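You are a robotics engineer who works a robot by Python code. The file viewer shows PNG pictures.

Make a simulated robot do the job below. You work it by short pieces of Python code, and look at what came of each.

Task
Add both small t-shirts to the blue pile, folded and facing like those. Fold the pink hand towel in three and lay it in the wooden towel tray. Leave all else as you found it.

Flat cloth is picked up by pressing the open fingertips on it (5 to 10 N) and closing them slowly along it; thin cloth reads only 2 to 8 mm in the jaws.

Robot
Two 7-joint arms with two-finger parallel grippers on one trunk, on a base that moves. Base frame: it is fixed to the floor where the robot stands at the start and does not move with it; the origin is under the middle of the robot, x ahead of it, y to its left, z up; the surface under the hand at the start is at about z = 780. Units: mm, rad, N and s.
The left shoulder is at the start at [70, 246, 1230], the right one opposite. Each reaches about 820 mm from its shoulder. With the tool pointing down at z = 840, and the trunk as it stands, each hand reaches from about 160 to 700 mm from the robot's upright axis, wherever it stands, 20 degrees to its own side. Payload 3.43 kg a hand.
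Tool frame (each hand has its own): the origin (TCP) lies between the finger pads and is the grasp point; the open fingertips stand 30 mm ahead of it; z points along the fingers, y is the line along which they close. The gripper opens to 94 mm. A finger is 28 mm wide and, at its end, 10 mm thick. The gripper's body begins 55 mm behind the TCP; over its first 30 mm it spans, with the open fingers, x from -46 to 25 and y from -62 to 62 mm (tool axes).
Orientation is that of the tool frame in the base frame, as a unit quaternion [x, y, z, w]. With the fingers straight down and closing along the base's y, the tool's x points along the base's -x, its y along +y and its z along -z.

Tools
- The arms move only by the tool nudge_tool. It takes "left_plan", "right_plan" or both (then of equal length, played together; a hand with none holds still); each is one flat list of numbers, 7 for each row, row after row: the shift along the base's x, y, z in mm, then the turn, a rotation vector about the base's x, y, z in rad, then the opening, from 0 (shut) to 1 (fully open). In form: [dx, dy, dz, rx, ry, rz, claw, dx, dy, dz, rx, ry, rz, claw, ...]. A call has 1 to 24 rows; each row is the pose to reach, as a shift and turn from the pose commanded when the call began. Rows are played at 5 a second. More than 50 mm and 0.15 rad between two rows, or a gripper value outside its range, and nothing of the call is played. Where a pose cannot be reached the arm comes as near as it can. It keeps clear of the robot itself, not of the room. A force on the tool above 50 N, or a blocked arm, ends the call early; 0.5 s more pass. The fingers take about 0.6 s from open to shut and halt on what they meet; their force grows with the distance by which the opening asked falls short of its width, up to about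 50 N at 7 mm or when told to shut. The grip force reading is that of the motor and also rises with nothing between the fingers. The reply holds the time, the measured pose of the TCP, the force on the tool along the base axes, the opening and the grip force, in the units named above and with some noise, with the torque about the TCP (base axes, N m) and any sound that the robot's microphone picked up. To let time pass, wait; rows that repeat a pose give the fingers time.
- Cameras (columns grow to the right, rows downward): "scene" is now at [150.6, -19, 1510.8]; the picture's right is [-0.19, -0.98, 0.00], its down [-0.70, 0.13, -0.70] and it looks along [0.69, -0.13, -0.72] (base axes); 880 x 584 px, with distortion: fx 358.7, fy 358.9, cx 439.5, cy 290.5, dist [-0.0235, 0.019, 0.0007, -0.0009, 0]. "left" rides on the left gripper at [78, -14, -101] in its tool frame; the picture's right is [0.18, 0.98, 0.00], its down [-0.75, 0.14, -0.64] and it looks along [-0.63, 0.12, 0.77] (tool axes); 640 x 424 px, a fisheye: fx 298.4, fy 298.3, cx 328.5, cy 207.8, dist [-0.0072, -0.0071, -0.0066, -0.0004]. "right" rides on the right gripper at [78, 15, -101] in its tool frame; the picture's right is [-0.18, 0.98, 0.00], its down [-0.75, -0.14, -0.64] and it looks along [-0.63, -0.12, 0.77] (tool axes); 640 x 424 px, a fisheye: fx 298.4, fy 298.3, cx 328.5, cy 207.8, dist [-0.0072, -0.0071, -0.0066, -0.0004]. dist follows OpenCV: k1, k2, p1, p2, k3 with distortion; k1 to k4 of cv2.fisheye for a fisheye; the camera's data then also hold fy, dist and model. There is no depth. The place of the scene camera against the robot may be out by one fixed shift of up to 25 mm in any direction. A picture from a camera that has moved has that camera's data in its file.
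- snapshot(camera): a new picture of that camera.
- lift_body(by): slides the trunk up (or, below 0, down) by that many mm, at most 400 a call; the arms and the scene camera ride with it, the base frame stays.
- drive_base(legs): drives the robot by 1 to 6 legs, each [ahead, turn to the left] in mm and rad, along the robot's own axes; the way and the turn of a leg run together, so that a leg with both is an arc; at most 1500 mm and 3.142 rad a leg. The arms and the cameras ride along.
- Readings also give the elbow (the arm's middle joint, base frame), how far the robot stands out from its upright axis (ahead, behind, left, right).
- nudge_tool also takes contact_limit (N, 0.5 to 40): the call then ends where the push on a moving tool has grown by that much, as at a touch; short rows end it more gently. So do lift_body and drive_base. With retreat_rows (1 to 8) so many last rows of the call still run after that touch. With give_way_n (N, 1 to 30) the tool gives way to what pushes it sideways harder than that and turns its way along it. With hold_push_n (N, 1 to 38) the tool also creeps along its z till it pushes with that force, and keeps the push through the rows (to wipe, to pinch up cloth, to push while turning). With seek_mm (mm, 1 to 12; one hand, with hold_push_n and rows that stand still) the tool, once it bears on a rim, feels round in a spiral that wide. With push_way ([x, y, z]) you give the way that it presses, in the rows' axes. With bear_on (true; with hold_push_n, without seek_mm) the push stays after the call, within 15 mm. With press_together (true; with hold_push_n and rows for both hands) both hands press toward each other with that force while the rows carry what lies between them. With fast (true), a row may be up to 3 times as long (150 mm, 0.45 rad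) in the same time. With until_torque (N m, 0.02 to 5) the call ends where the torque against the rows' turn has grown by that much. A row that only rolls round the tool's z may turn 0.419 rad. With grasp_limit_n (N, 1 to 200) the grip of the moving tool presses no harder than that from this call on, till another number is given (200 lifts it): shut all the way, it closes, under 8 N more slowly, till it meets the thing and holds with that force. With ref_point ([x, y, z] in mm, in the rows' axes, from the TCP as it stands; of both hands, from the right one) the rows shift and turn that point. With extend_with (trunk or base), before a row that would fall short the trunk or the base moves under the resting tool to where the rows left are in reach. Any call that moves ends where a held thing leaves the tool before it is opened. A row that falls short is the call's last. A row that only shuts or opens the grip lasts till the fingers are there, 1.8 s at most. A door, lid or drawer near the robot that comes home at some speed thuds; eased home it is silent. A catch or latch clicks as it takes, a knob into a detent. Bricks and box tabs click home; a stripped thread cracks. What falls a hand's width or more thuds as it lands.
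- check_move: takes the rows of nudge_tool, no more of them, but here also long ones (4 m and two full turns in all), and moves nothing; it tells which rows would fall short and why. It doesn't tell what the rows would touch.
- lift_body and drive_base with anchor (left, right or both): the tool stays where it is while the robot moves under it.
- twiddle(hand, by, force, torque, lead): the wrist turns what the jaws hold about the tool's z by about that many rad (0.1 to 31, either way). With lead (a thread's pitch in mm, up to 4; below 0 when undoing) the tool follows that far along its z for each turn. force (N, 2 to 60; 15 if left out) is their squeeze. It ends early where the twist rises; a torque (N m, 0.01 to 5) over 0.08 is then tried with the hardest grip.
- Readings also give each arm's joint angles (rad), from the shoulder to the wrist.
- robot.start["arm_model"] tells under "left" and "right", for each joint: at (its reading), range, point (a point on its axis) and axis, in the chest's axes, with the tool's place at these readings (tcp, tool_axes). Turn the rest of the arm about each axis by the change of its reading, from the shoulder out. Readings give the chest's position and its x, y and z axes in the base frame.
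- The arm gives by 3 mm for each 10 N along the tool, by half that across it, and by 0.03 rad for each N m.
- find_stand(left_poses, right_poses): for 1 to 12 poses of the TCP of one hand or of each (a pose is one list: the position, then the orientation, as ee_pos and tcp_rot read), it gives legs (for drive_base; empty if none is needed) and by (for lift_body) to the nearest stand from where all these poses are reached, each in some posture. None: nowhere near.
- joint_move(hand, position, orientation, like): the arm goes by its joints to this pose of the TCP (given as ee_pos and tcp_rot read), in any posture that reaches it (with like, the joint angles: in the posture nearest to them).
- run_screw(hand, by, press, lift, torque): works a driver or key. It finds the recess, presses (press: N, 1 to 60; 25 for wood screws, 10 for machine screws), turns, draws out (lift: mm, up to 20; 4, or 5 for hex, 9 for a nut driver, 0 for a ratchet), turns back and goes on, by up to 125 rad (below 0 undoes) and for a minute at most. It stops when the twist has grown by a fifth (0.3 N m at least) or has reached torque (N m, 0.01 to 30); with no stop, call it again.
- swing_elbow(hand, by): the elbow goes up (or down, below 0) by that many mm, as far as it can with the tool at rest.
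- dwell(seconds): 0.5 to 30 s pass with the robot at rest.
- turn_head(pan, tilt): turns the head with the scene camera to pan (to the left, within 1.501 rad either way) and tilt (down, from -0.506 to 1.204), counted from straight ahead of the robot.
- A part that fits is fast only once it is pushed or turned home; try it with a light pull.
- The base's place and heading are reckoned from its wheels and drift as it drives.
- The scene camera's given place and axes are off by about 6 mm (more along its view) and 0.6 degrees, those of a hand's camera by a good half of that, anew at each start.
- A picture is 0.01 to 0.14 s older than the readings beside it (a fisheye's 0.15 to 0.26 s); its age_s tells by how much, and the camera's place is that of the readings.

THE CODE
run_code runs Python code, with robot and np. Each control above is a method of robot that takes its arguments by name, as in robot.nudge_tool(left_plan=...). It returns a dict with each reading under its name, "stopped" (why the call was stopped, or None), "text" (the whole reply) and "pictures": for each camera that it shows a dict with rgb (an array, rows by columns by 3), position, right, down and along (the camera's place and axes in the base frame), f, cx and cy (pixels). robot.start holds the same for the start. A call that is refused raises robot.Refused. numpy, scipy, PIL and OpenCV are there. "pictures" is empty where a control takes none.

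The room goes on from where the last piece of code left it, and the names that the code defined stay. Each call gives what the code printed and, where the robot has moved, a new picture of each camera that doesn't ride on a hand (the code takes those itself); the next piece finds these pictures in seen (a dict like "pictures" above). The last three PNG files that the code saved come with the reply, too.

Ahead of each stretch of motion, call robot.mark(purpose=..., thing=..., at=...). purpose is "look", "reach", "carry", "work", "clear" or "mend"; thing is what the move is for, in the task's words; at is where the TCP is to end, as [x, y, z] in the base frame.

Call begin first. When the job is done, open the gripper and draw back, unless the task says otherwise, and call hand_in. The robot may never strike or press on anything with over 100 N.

Request:
begin()

```text
The code runs in /workdir/runs/start0.
clock: 0.0
left_ee_pos: [513.3, 230.3, 1462.2]
left_tcp_rot: [0.0, 1.0, -0.001, 0.001]
left_force: [0.0, 0.0, 0.0]
left_torque: [0.0, 0.0, 0.0]
left_opening: 94.0
left_grip_force: 0.0
left_joint angles: [2.651, 0.082, 0.318, 0.63, 1.644, 2.815, 2.021]
left_elbow: [231.0, 261.0, 1472.0]
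right_ee_pos: [465.6, -149.7, 1450.0]
right_tcp_rot: [0.0, 1.0, 0.0, 0.0]
right_force: [0.0, 0.0, 0.0]
right_torque: [0.0, 0.0, 0.0]
right_opening: 94.0
right_grip_force: 0.1
right_joint angles: [2.812, 0.14, 0.607, 0.991, 0.668, -2.505, 1.424]
right_elbow: [187.0, -270.0, 1496.0]
trunk travel left (down, up): [-810.0, 30.0]
robot x, y, heading: [0.8, -1.9, -0.0]
stands out: [570.0, 270.0, 320.0, 340.0]
chest position: [0.2, -0.0, 1230.4]
chest axes: [[1.0, 0.0, -0.0001], [0.0, 1.0, 0.0], [0.0001, 0.0, 1.0]]
head pan, tilt: [-0.188, 0.799]
at 0 s; pictures: scene
```

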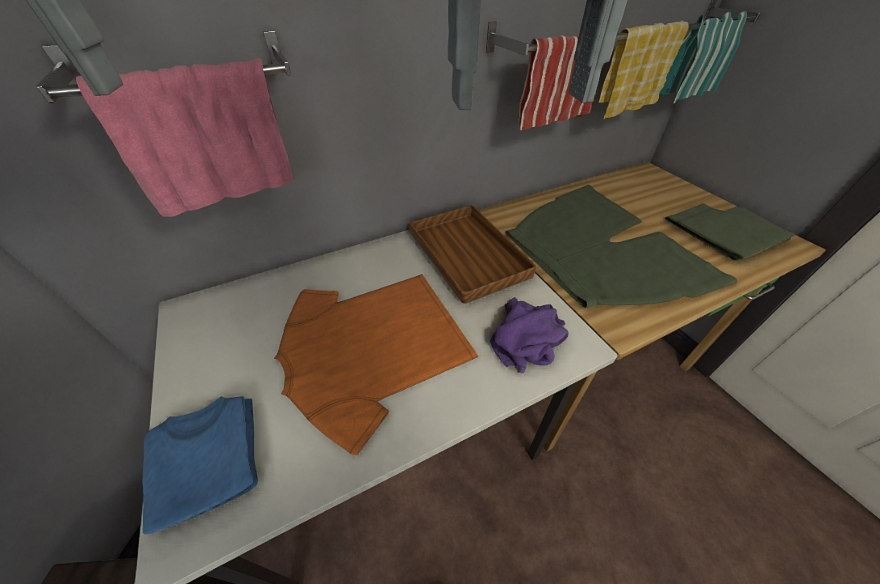

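```python
import numpy as np, cv2
from PIL import Image
print(robot.start.keys())
p=robot.start['pictures']['scene']
print({k:(v if k!='rgb' else v.shape) for k,v in p.items()})
print(robot.start['arm_model'])
S0=p
im=Image.fromarray(p['rgb']).resize((1760,1168),Image.LANCZOS); im.save('s0.png')
l=robot.snapshot(camera='left'); r=robot.snapshot(camera='right')
print(l.keys()); print(l['text'])
Image.fromarray(l['pictures']['left']['rgb']).resize((1280,848),Image.LANCZOS).save('l0.png')
Image.fromarray(r['pictures']['right']['rgb']).resize((1280,848),Image.LANCZOS).save('r0.png')
L0=l['pictures']['left'];R0=r['pictures']['right']
print({k:(v if k!='rgb' else v.shape) for k,v in L0.items()})
```

```text
dict_keys(['stopped', 'text', 'clock', 'left_ee_pos', 'left_tcp_rot', 'left_force', 'left_torque', 'left_opening', 'left_grip_force', 'left_joint angles', 'left_elbow', 'right_ee_pos', 'right_tcp_rot', 'right_force', 'right_torque', 'right_opening', 'right_grip_force', 'right_joint angles', 'right_elbow', 'trunk travel left (down, up)', 'robot x, y, heading', 'stands out', 'chest position', 'chest axes', 'head pan, tilt', 'pictures', 'arm_model'])
{'position': array([ 150.6,  -19. , 1510.8]), 'right': array([-0.1867, -0.9824,  0.    ]), 'down': array([-0.7039,  0.1337, -0.6976]), 'along': array([ 0.6853, -0.1302, -0.7165]), 'f': 358.7, 'cx': 439.5, 'cy': 290.5, 'fy': 358.9, 'dist': array([-0.0235,  0.019 ,  0.0007, -0.0009,  0.    ]), 'model': 'radial', 'age_s': 0.044, 'rgb': (584, 880, 3)}
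{'left': {'at': [2.65185, 0.08238, 0.31835, 0.62954, 1.64393, 2.81574, 2.02109], 'range': [[-1.15192, 2.96706], [-0.40143, 2.56563], [-2.56563, 2.56563], [0.03491, 2.51327], [-2.86234, 2.86234], [-2.86234, 2.86234], [-3.00197, 3.00197]], 'point': [[69.8, 177.1, 0.1], [69.8, 246.3, 0.1], [110.5, 253.4, 76.5], [230.7, 260.8, 242.2], [312.7, 257.2, 317.1], [512.7, 230.6, 422.0], [512.8, 230.5, 367.0]], 'axis': [[0.0, -1.0, 0.0], [-0.8825, 0.0, 0.4702], [-0.4686, -0.0823, -0.8796], [0.2394, 0.9466, -0.2161], [-0.8794, 0.1171, -0.4614], [-0.78, 0.378, 0.4987], [-0.0012, 0.0016, 1.0]], 'slides': [False, False, False, False, False, False, False], 'tcp': [512.9, 230.3, 232.0], 'tool_axes': [[-1.0, 0.0005, -0.0012], [0.0005, 1.0, -0.0016], [0.0012, -0.0016, -1.0]]}, 'right': {'at': [2.81103, 0.13893, 0.60703, 0.99135, 0.66864, -2.5042, 1.42436], 'range': [[-1.15192, 2.96706], [-0.40143, 2.56563], [-2.56563, 2.56563], [0.03491, 2.51327], [-2.86234, 2.86234], [-2.86234, 2.86234], [-3.00197, 3.00197]], 'point': [[69.8, -177.1, 0.1], [69.8, -246.3, 0.1], [97.8, -258.3, 81.4], [186.7, -269.6, 265.6], [272.4, -239.8, 329.7], [465.1, -149.5, 409.9], [465.1, -149.6, 354.9]], 'axis': [[0.0, -1.0, 0.0], [0.9459, 0.0, -0.3245], [0.3214, -0.1385, 0.9368], [-0.5026, 0.8135, 0.2927], [0.8475, 0.3968, 0.3524], [0.8569, -0.126, -0.4998], [0.0004, -0.0007, -1.0]], 'slides': [False, False, False, False, False, False, False], 'tcp': [465.2, -149.7, 219.9], 'tool_axes': [[-1.0, -0.0008, -0.0004], [-0.0008, 1.0, -0.0007], [0.0004, -0.0007, -1.0]]}}
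dict_keys(['stopped', 'text', 'taken', 'pictures'])
taken
{'position': array([ 434.7,  216.6, 1562.1]), 'right': array([-1.836e-01,  9.830e-01, -4.000e-04]), 'down': array([0.7529, 0.1408, 0.6429]), 'along': array([ 0.632 ,  0.1177, -0.766 ]), 'f': 298.4, 'cx': 328.5, 'cy': 207.8, 'fy': 298.3, 'dist': array([-0.0072, -0.0071, -0.0066, -0.0004]), 'model': 'fisheye', 'age_s': 0.211, 'rgb': (424, 640, 3)}
at 0 s; pictures: s0.png, l0.png, r0.png
```

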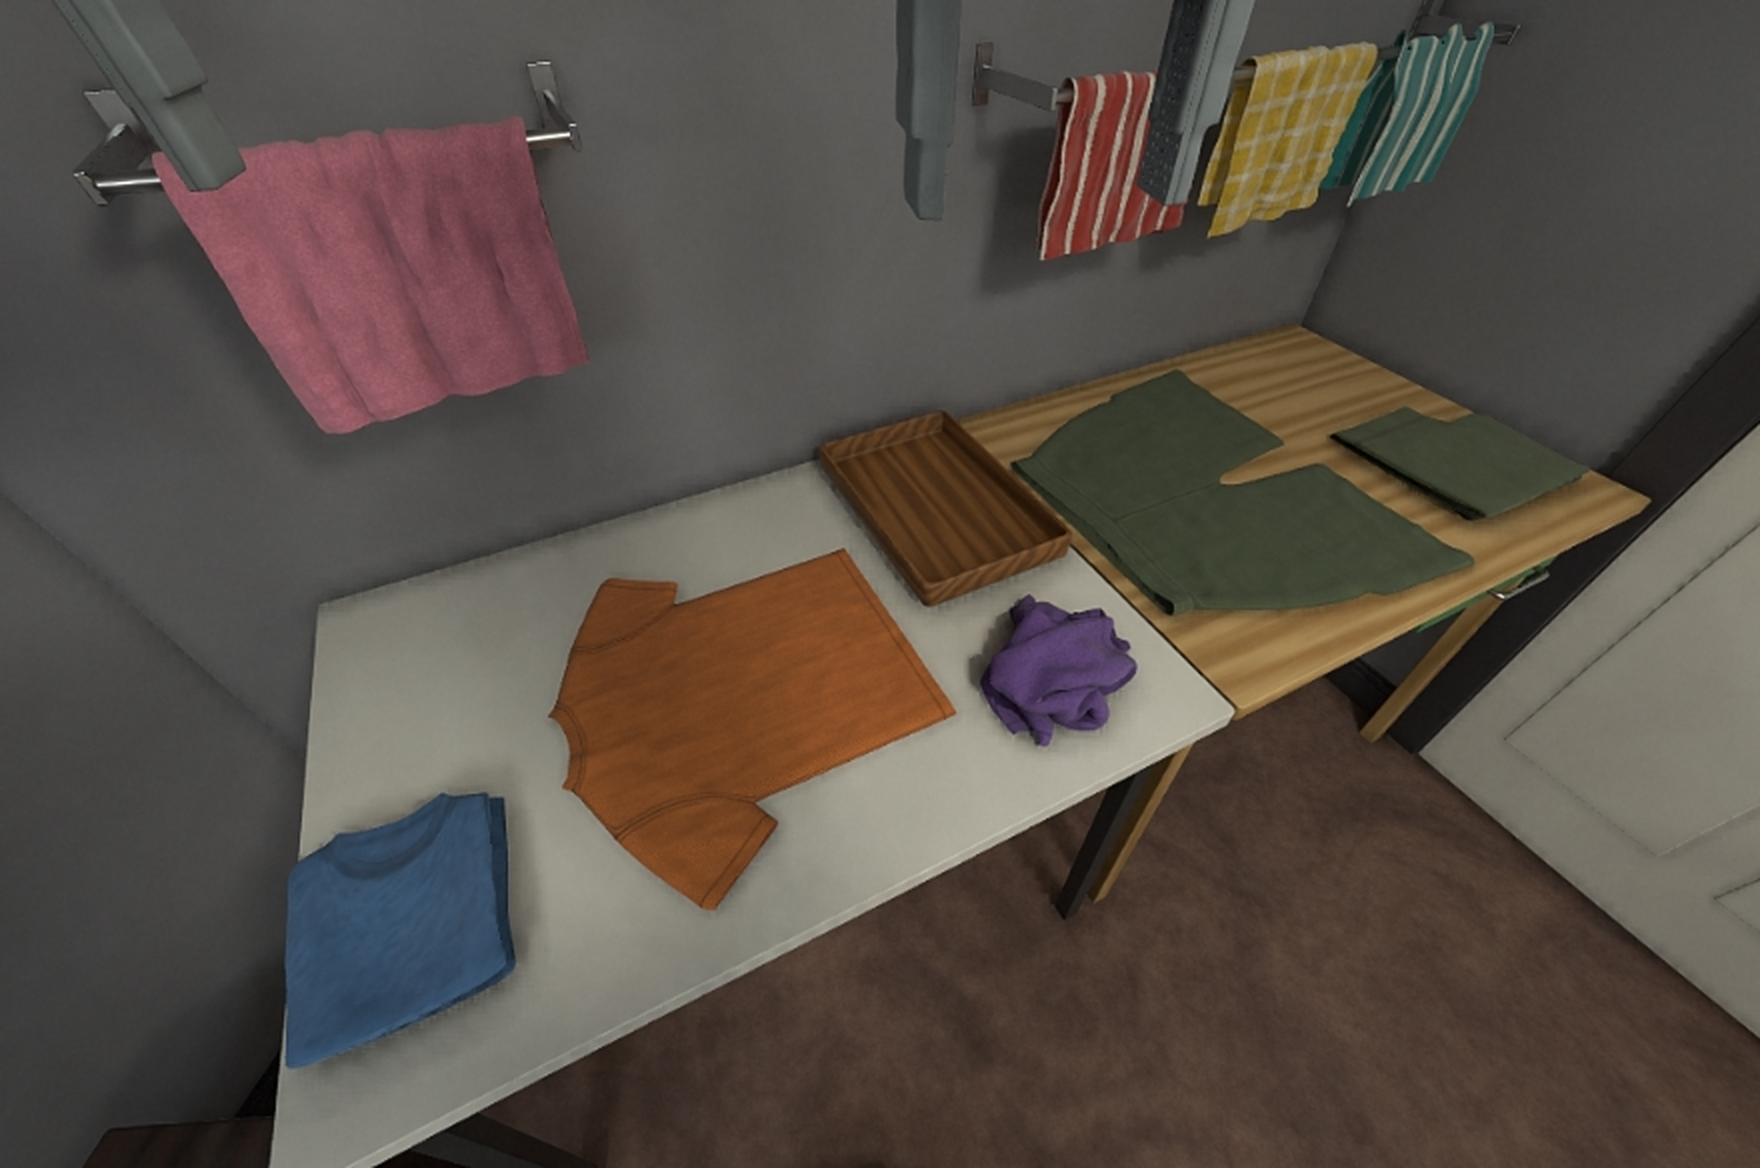

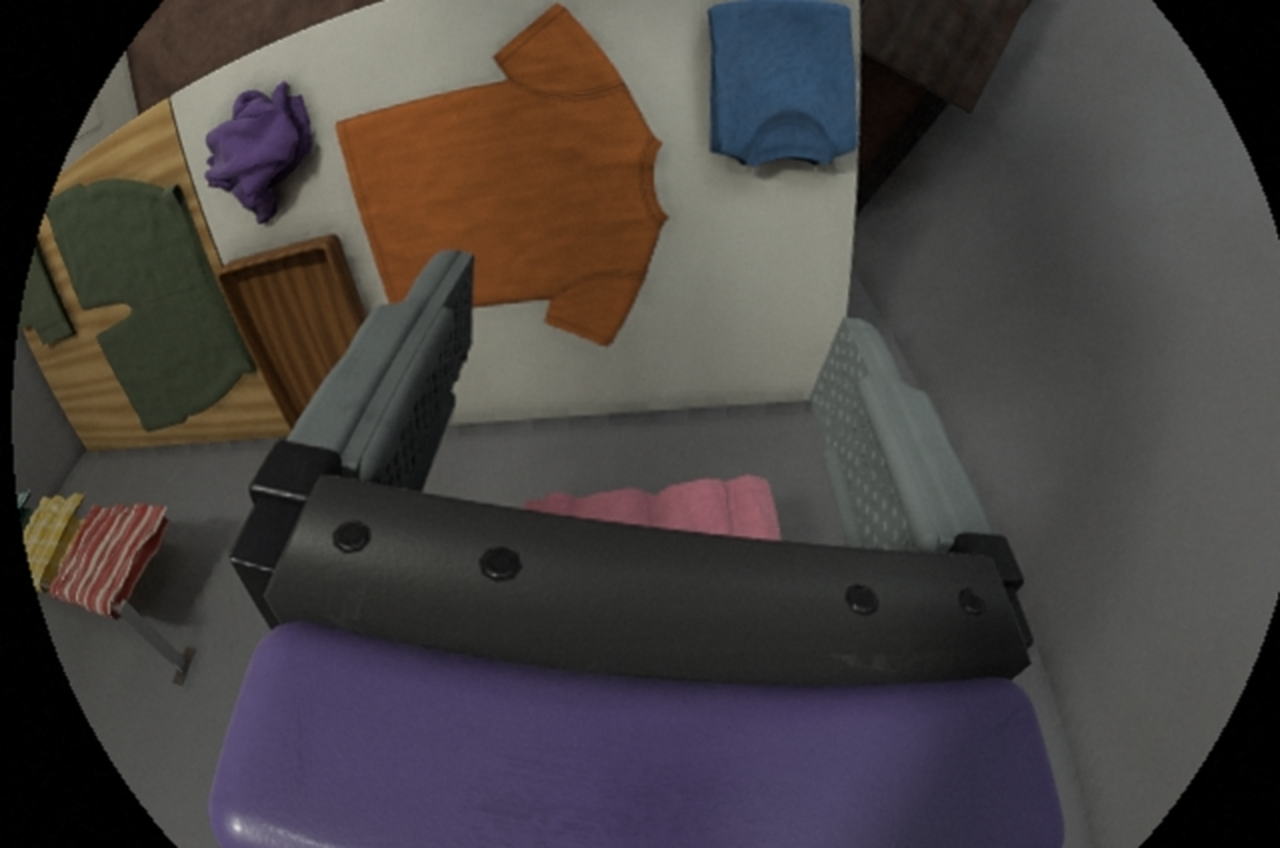

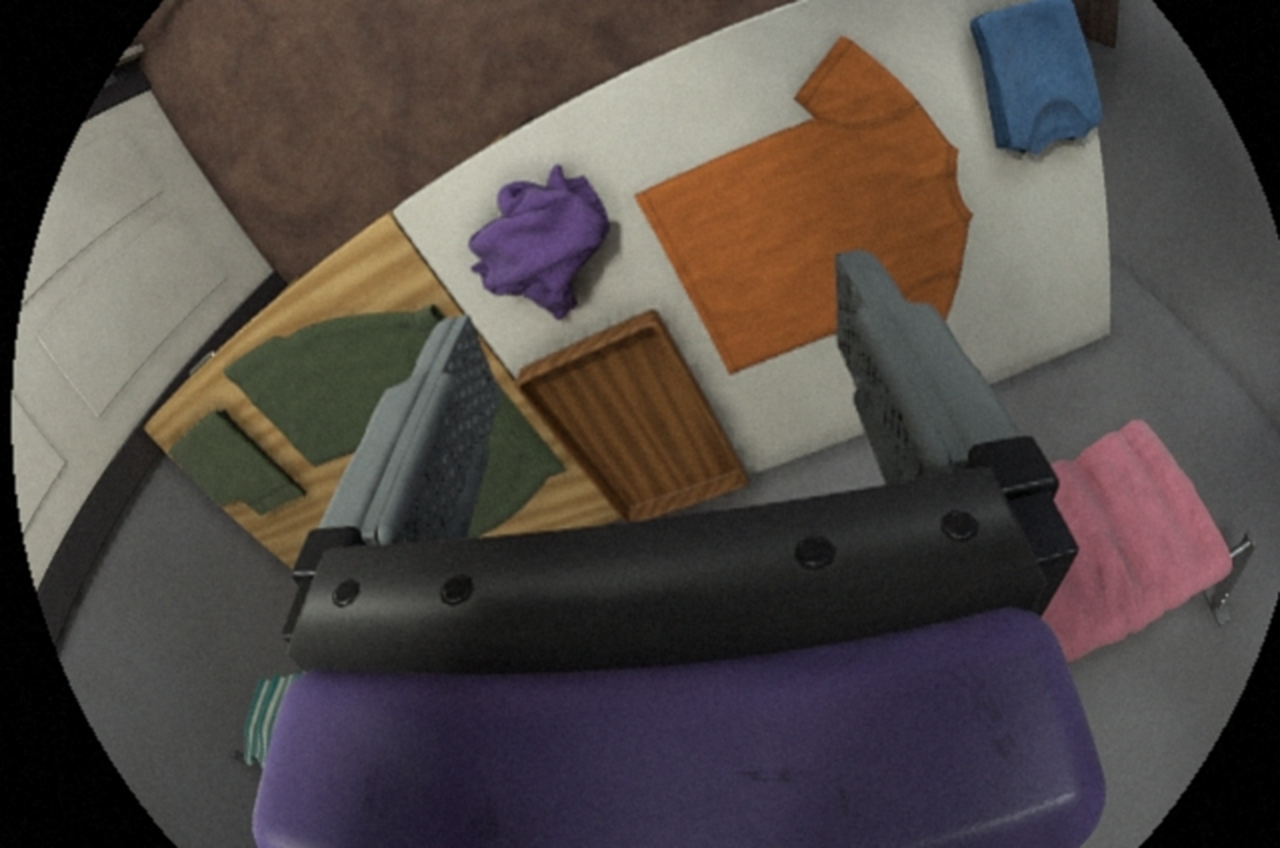

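```python
from scipy.spatial.transform import Rotation as Rot
from PIL import ImageDraw
def Kmat(p): return np.array([[p['f'],0,p['cx']],[0,p.get('fy',p['f']),p['cy']],[0,0,1.]])
def Rcam(p): return np.array([p['right'],p['down'],p['along']],float)
def proj(p,P):
    P=np.asarray(P,float).reshape(-1,3)
    c=(P-np.asarray(p['position']))@Rcam(p).T
    d=np.asarray(p['dist'],float)
    if p['model']=='fisheye':
        r=np.hypot(c[:,0],c[:,1]); th=np.arctan2(r,c[:,2])
        td=th*(1+d[0]*th**2+d[1]*th**4+d[2]*th**6+d[3]*th**8)
        s=td/np.maximum(r,1e-9); x=c[:,0]*s; y=c[:,1]*s
        bad=th>1.35
    else:
        z=np.maximum(c[:,2],1e-6); x0=c[:,0]/z; y0=c[:,1]/z; r2=x0*x0+y0*y0
        k=1+d[0]*r2+d[1]*r2**2+d[4]*r2**3
        x=x0*k+2*d[2]*x0*y0+d[3]*(r2+2*x0*x0); y=y0*k+d[2]*(r2+2*y0*y0)+2*d[3]*x0*y0
        bad=(c[:,2]<=0)|(r2>4)
    uv=np.stack([p['f']*x+p['cx'],p['fy']*y+p['cy']],1); uv[bad]=-1e4
    return uv
def ray(p,u,v):
    pt=np.array([[[u,v]]],float); d=np.asarray(p['dist'],float)
    if p['model']=='fisheye':
        x=(u-p['cx'])/p['f']; y=(v-p['cy'])/p['fy']; td=np.hypot(x,y); th=td
        for _ in range(20): th=td/(1+d[0]*th**2+d[1]*th**4+d[2]*th**6+d[3]*th**8)
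        c=np.array([np.sin(th)*x/max(td,1e-9),np.sin(th)*y/max(td,1e-9),np.cos(th)])
    else:
        n=cv2.undistortPoints(pt,Kmat(p),d)[0,0]; c=np.array([n[0],n[1],1.])
    w=Rcam(p).T@c
    return w/np.linalg.norm(w)
def onz(p,u,v,z=780):
    r=ray(p,u,v); o=np.asarray(p['position'],float); return o+r*(z-o[2])/r[2]
def tri(*obs):
    A=np.zeros((3,3));b=np.zeros(3)
    for p,u,v in obs:
        r=ray(p,u,v);M=np.eye(3)-np.outer(r,r);A+=M;b+=M@np.asarray(p['position'],float)
    X=np.linalg.solve(A,b)
    return X.round(1),[np.round(np.linalg.norm(proj(p,X)[0]-[u,v]),1) for p,u,v in obs]
def ortho(p,name=None,z=780,xr=(150,1000),yr=(-500,750),s=1.2,grid=100,pts=None):
    W=int((yr[1]-yr[0])*s);H=int((xr[1]-xr[0])*s)
    yy=yr[1]-(np.arange(W)+.5)/s; xx=xr[1]-(np.arange(H)+.5)/s
    Y,X=np.meshgrid(yy,xx); P=np.stack([X,Y,np.full_like(X,z)],-1).reshape(-1,3)
    uv=proj(p,P).astype(np.float32).reshape(H,W,2)
    img=cv2.remap(p['rgb'],uv[...,0],uv[...,1],cv2.INTER_CUBIC)
    if name:
        im=Image.fromarray(img);d=ImageDraw.Draw(im,'RGBA')
        if grid:
            for x in range(int(np.ceil(xr[0]/grid))*grid,int(xr[1])+1,grid):
                d.line([(0,(xr[1]-x)*s),(W,(xr[1]-x)*s)],fill=(255,255,0,70));d.text((2,(xr[1]-x)*s),str(x),fill=(255,255,0,255))
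            for y in range(int(np.ceil(yr[0]/grid))*grid,int(yr[1])+1,grid):
                d.line([((yr[1]-y)*s,0),((yr[1]-y)*s,H)],fill=(255,255,0,70));d.text(((yr[1]-y)*s+2,2),str(y),fill=(255,255,0,255))
        if pts is not None:
            for q in pts:
                a,b=(yr[1]-q[1])*s,(xr[1]-q[0])*s; d.ellipse([a-3,b-3,a+3,b+3],outline=(0,255,0,255))
        im.save(name)
    return img
ortho(S0,'o_s.png');ortho(L0,'o_l.png');ortho(R0,'o_r.png')
# triangulate: hem near corner, sleeve near tip, table corners
print(tri((S0,955/2,713/2),(L0,337/2,124/2),(R0,636/2,195/2)))
print(tri((S0,712/2,909/2),(L0,560/2,4/2),(R0,843/2,37/2)))
print(tri((S0,318/2,604/2),(L0,812/2,400/2),(R0,1109/2,334/2)))
print(tri((S0,1235/2,712/2),(L0,170/2,98/2),(R0,393/2,211/2)))
print(tri((S0,549/2,715/2),(L0,668/2,217/2),(R0,972/2,214/2)))
```

```text
(array([ 645.9, -214.9,  743.6]), [np.float64(3.3), np.float64(2.0), np.float64(2.0)])
(array([457.4,  97.6, 741.7]), [np.float64(3.0), np.float64(1.6), np.float64(2.2)])
(array([970.7, 603.6, 788.5]), [np.float64(10.6), np.float64(7.4), np.float64(1.4)])
(array([ 583.4, -577.1,  735.2]), [np.float64(3.7), np.float64(1.8), np.float64(1.7)])
(array([740.1, 294.7, 739. ]), [np.float64(3.0), np.float64(1.7), np.float64(1.5)])
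at 0 s; pictures: o_s.png, o_l.png, o_r.png
```

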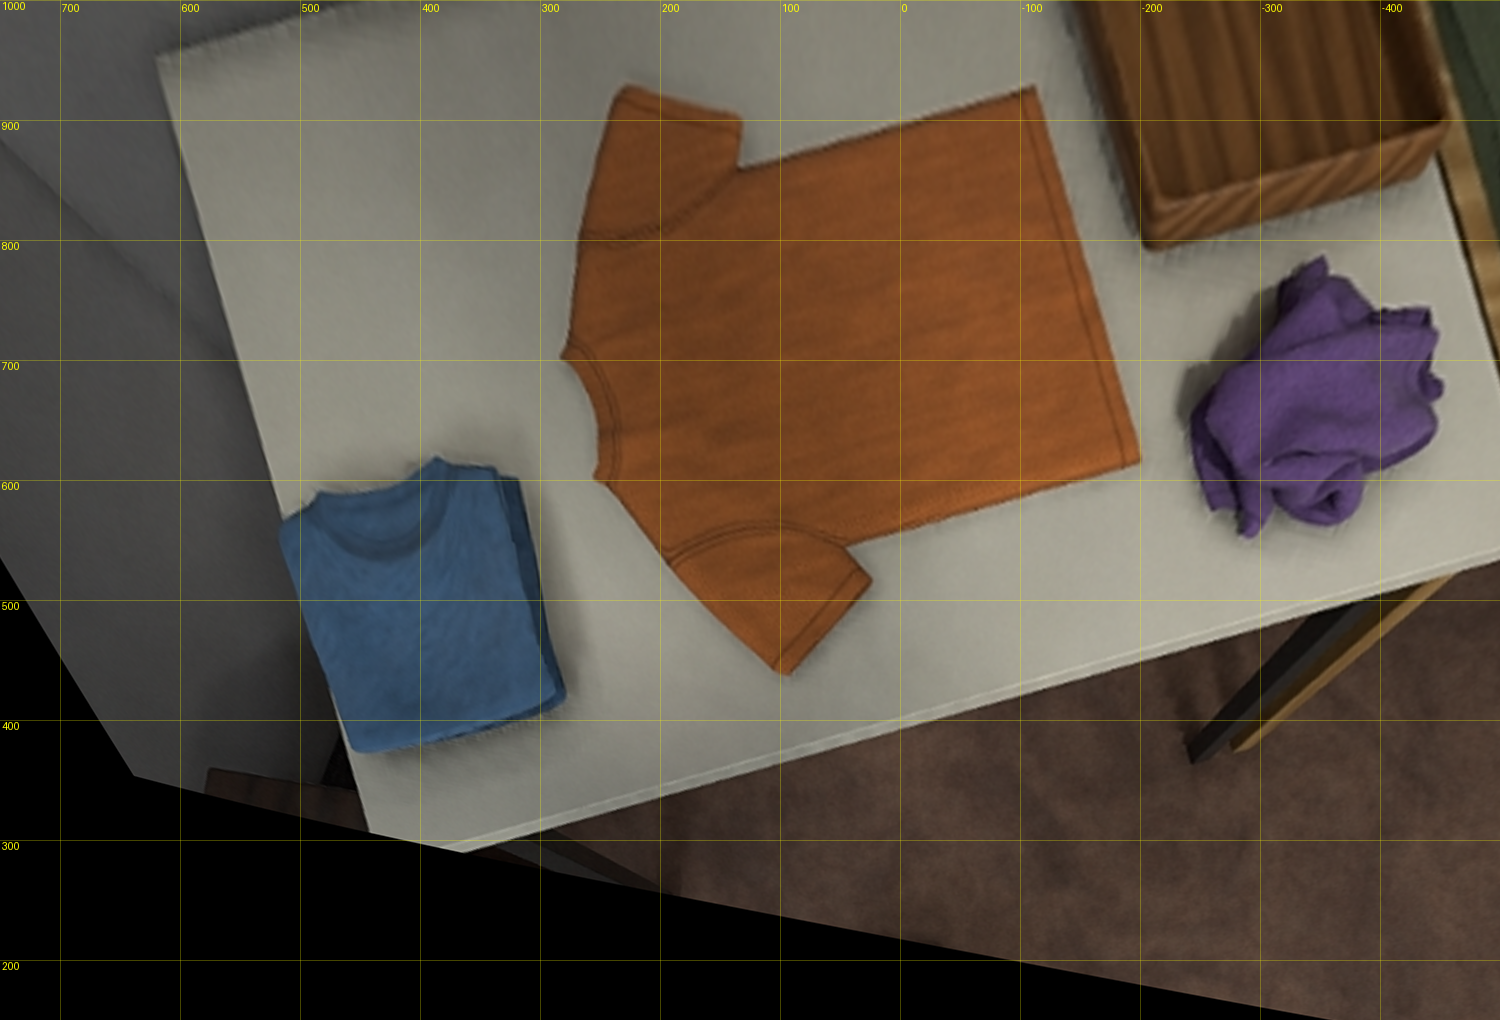

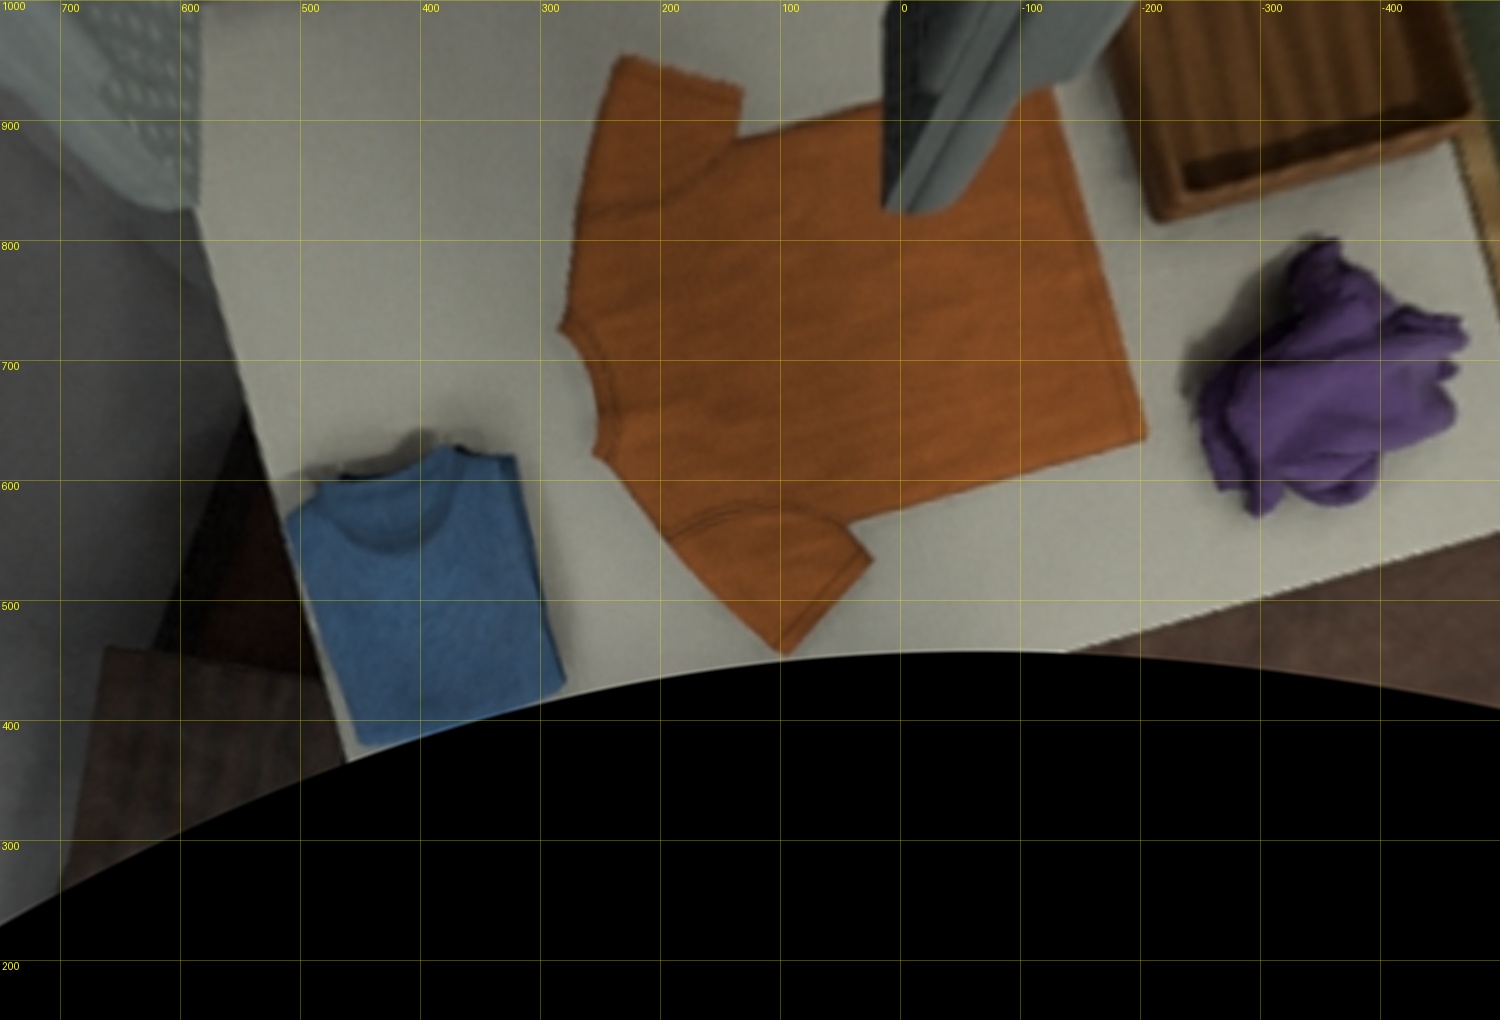

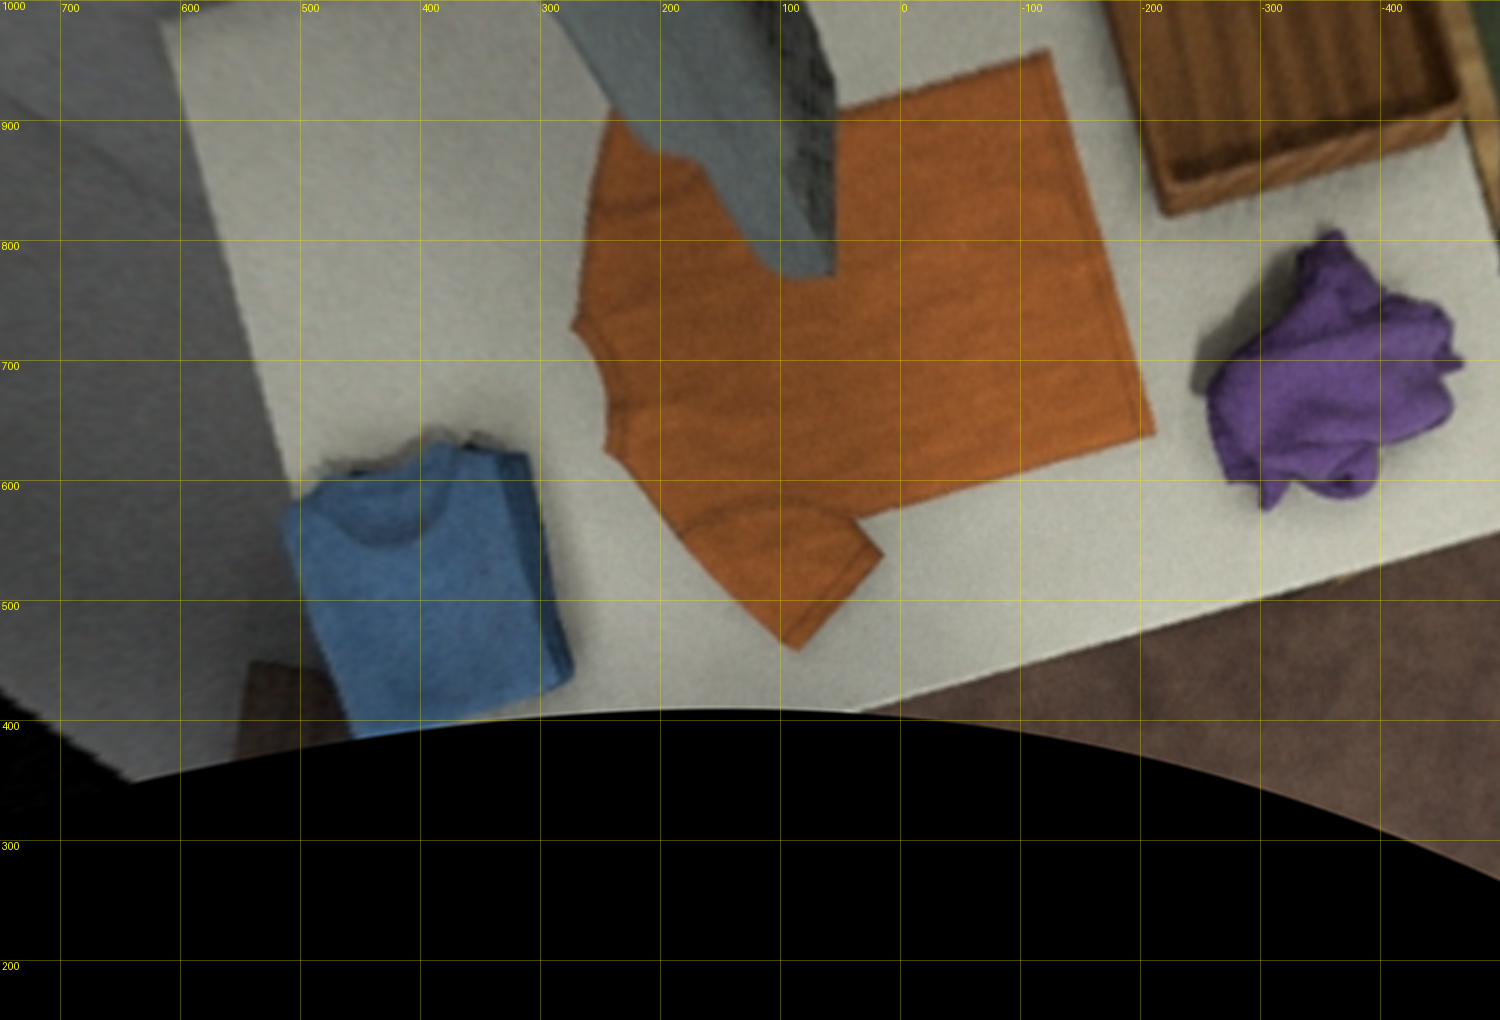

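```python
import datetime
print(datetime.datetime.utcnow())
def crop(p,box,k=5,name=None):
    im=Image.fromarray(p['rgb']).crop(box); im=im.resize((im.width*k,im.height*k),Image.BICUBIC)
    if name: im.save(name)
    return im
def sheet(ims,name,cols=None):
    cols=cols or len(ims); rows=(len(ims)+cols-1)//cols
    w=max(i.width for i in ims);h=max(i.height for i in ims)
    S=Image.new('RGB',(w*cols,h*rows))
    for k,i in enumerate(ims): S.paste(i,((k%cols)*w,(k//cols)*h))
    S.save(name)
def avgsnap(cam,n=4):
    ps=[robot.snapshot(camera=cam)['pictures'][cam] for _ in range(n)]
    p=dict(ps[-1]); p['rgb']=np.mean([q['rgb'].astype(float) for q in ps],0).round().astype(np.uint8); return p
S0=avgsnap('scene');L0=avgsnap('left');R0=avgsnap('right')
def gam(p,g=0.7):
    q=dict(p);q['rgb']=(255*(p['rgb']/255.)**g).astype(np.uint8);return q
sheet([crop(gam(S0),(130,385,280,545),5),crop(gam(S0),(465,280,590,390),6)],'a.png')
crop(gam(S0),(20,10,320,230),5,'b.png')
sheet([crop(gam(L0),(340,0,440,100),7),crop(gam(R0),(470,0,570,100),7)],'c.png')
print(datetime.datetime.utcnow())
```

```text
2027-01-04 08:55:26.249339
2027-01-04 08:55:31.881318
at 0 s; pictures: a.png, b.png, c.png
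```

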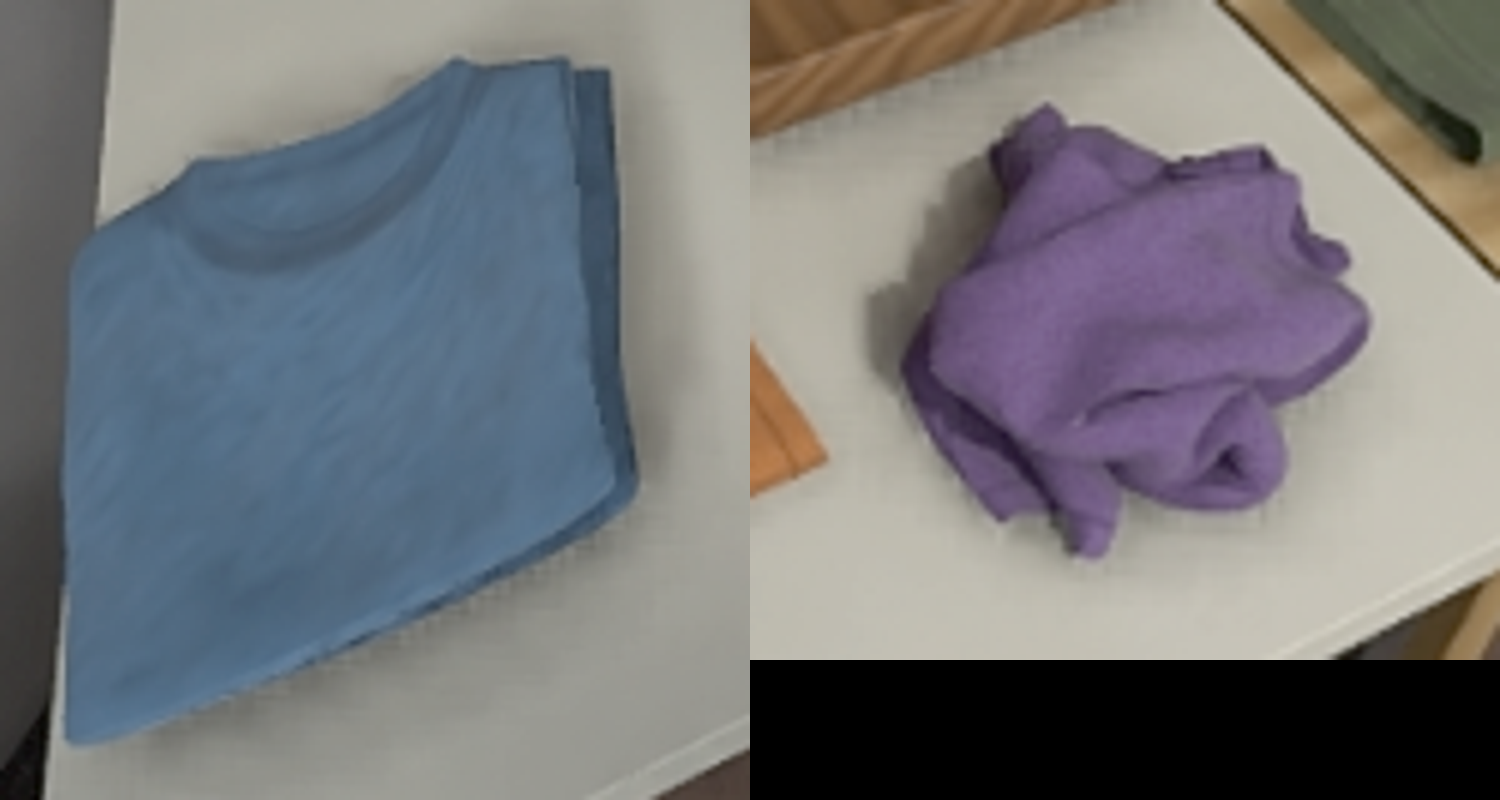

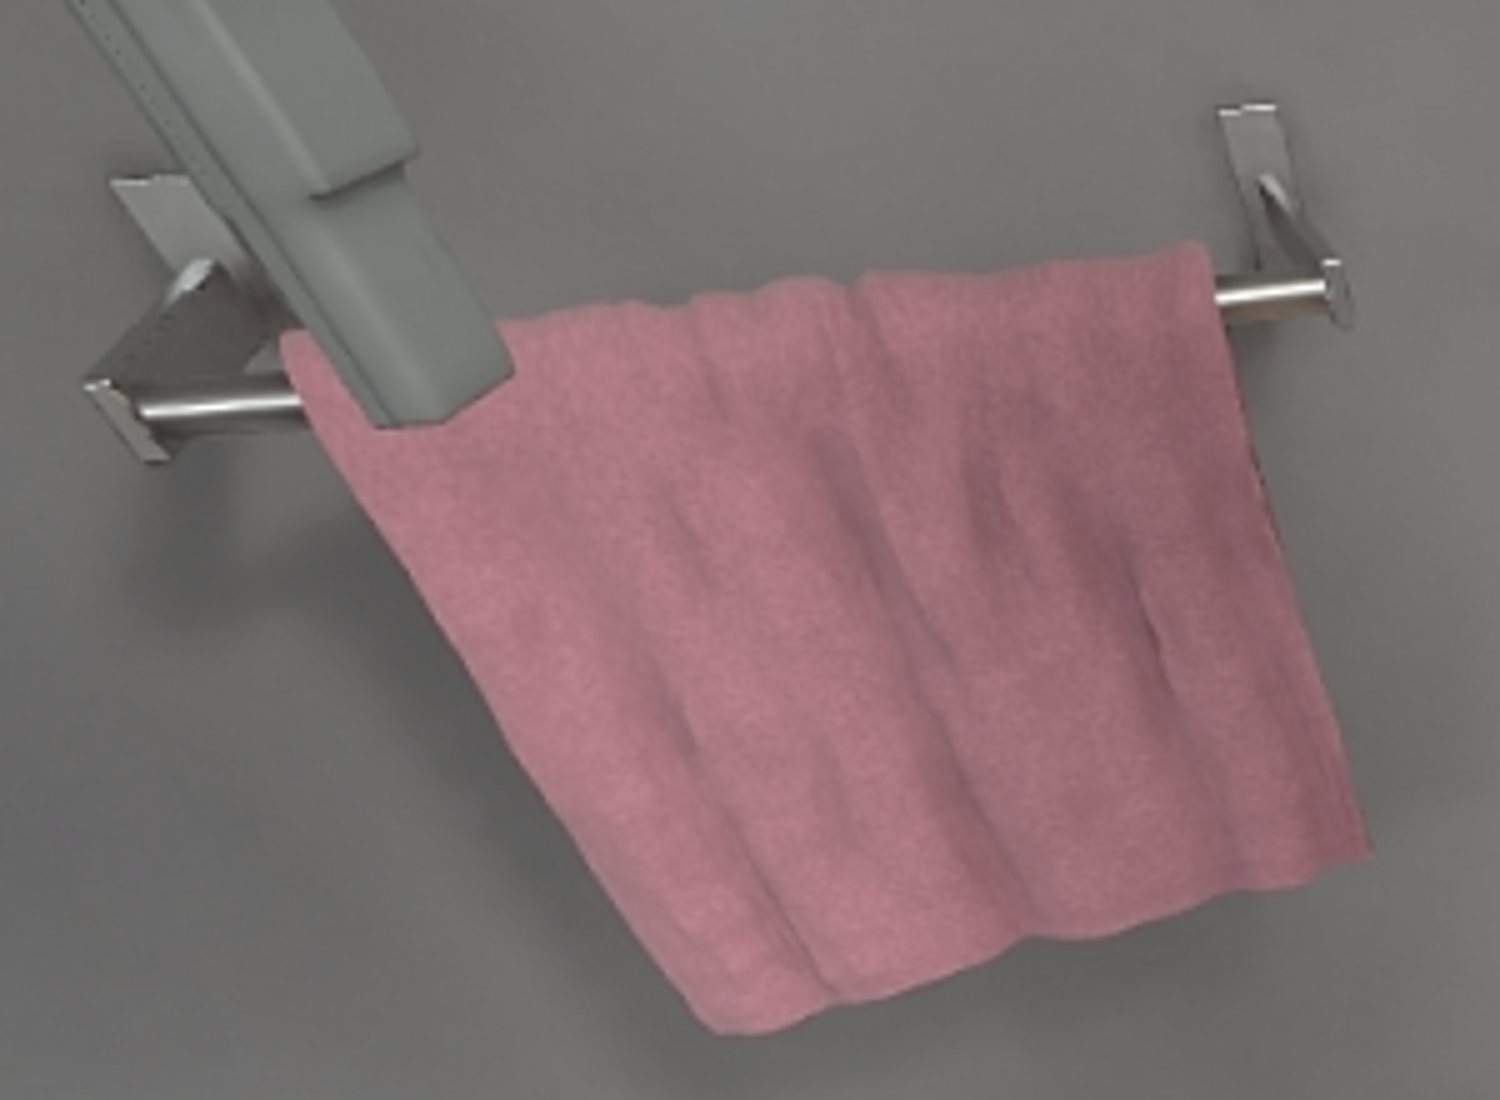

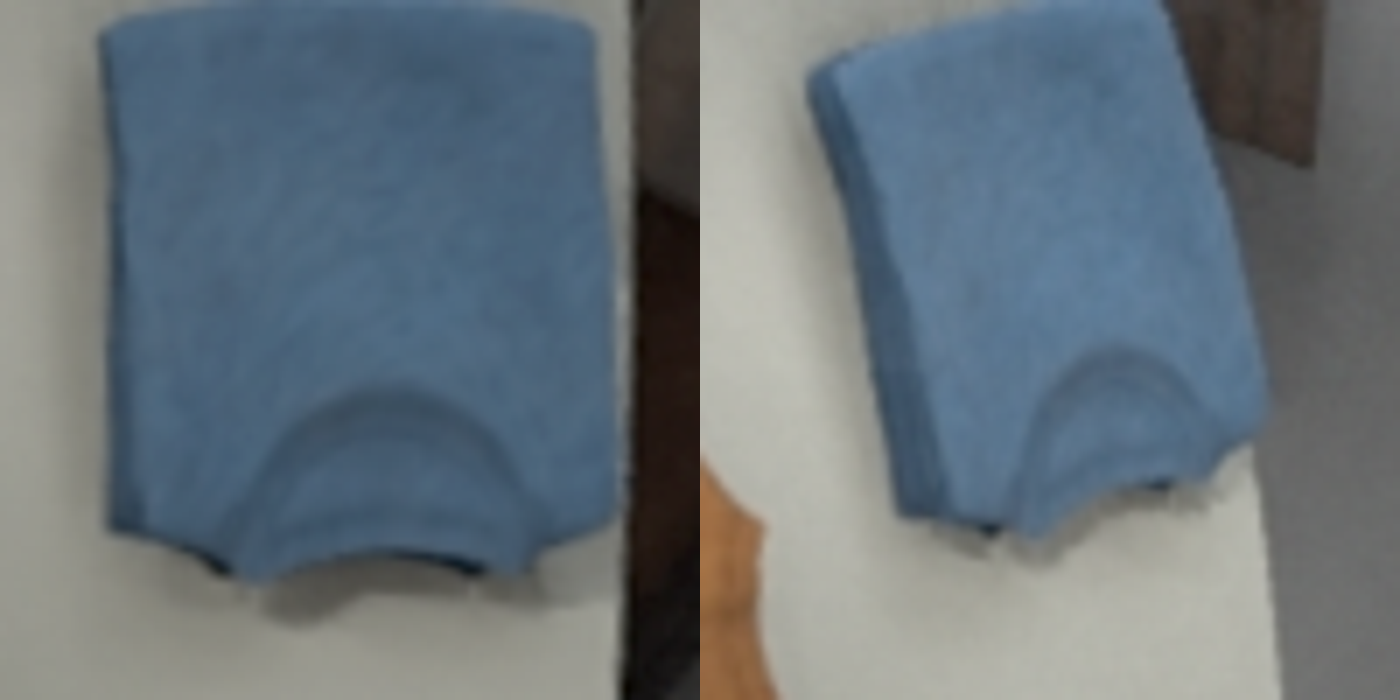

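```python
robot.mark(purpose='look',thing='table and t-shirts',at=[513,230,1462])
r=robot.turn_head(pan=0.0,tilt=1.12)
print(r['text'])
S1=avgsnap('scene',3)
print({k:(v if k!='rgb' else v.shape) for k,v in S1.items()})
crop(gam(S1,0.6),(0,0,880,584),2,'a.png')
```

```text
clock: 1.2
left_ee_pos: [513.3, 230.3, 1462.2]
left_tcp_rot: [0.0, 1.0, -0.001, 0.0]
left_force: [-0.3, -0.1, 0.3]
left_torque: [0.01, -0.04, 0.0]
left_opening: 94.0
left_grip_force: 0.0
left_joint angles: [2.651, 0.082, 0.318, 0.63, 1.644, 2.815, 2.021]
left_elbow: [231.0, 261.0, 1472.0]
right_ee_pos: [465.6, -149.7, 1450.0]
right_tcp_rot: [0.0, 1.0, 0.0, 0.0]
right_force: [0.0, 0.0, 0.1]
right_torque: [0.01, -0.01, 0.0]
right_opening: 94.0
right_grip_force: 0.0
right_joint angles: [2.812, 0.14, 0.607, 0.991, 0.668, -2.505, 1.424]
right_elbow: [187.0, -270.0, 1496.0]
trunk travel left (down, up): [-810.0, 30.0]
robot x, y, heading: [0.8, -1.9, -0.0]
stands out: [570.0, 270.0, 320.0, 340.0]
chest position: [0.2, -0.0, 1230.4]
chest axes: [[1.0, 0.0, -0.0002], [0.0, 1.0, 0.0], [0.0002, 0.0, 1.0]]
head pan, tilt: [0.002, 1.119]
{'position': array([1.2550e+02, 1.0000e-01, 1.4821e+03]), 'right': array([ 9.e-04, -1.e+00,  0.e+00]), 'down': array([-8.998e-01, -8.000e-04, -4.364e-01]), 'along': array([ 4.364e-01,  4.000e-04, -8.998e-01]), 'f': 358.7, 'cx': 439.5, 'cy': 290.5, 'fy': 358.9, 'dist': array([-0.0235,  0.019 ,  0.0007, -0.0009,  0.    ]), 'model': 'radial', 'age_s': 0.022, 'rgb': (584, 880, 3)}
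at 1 s; pictures: scene, a.png
```

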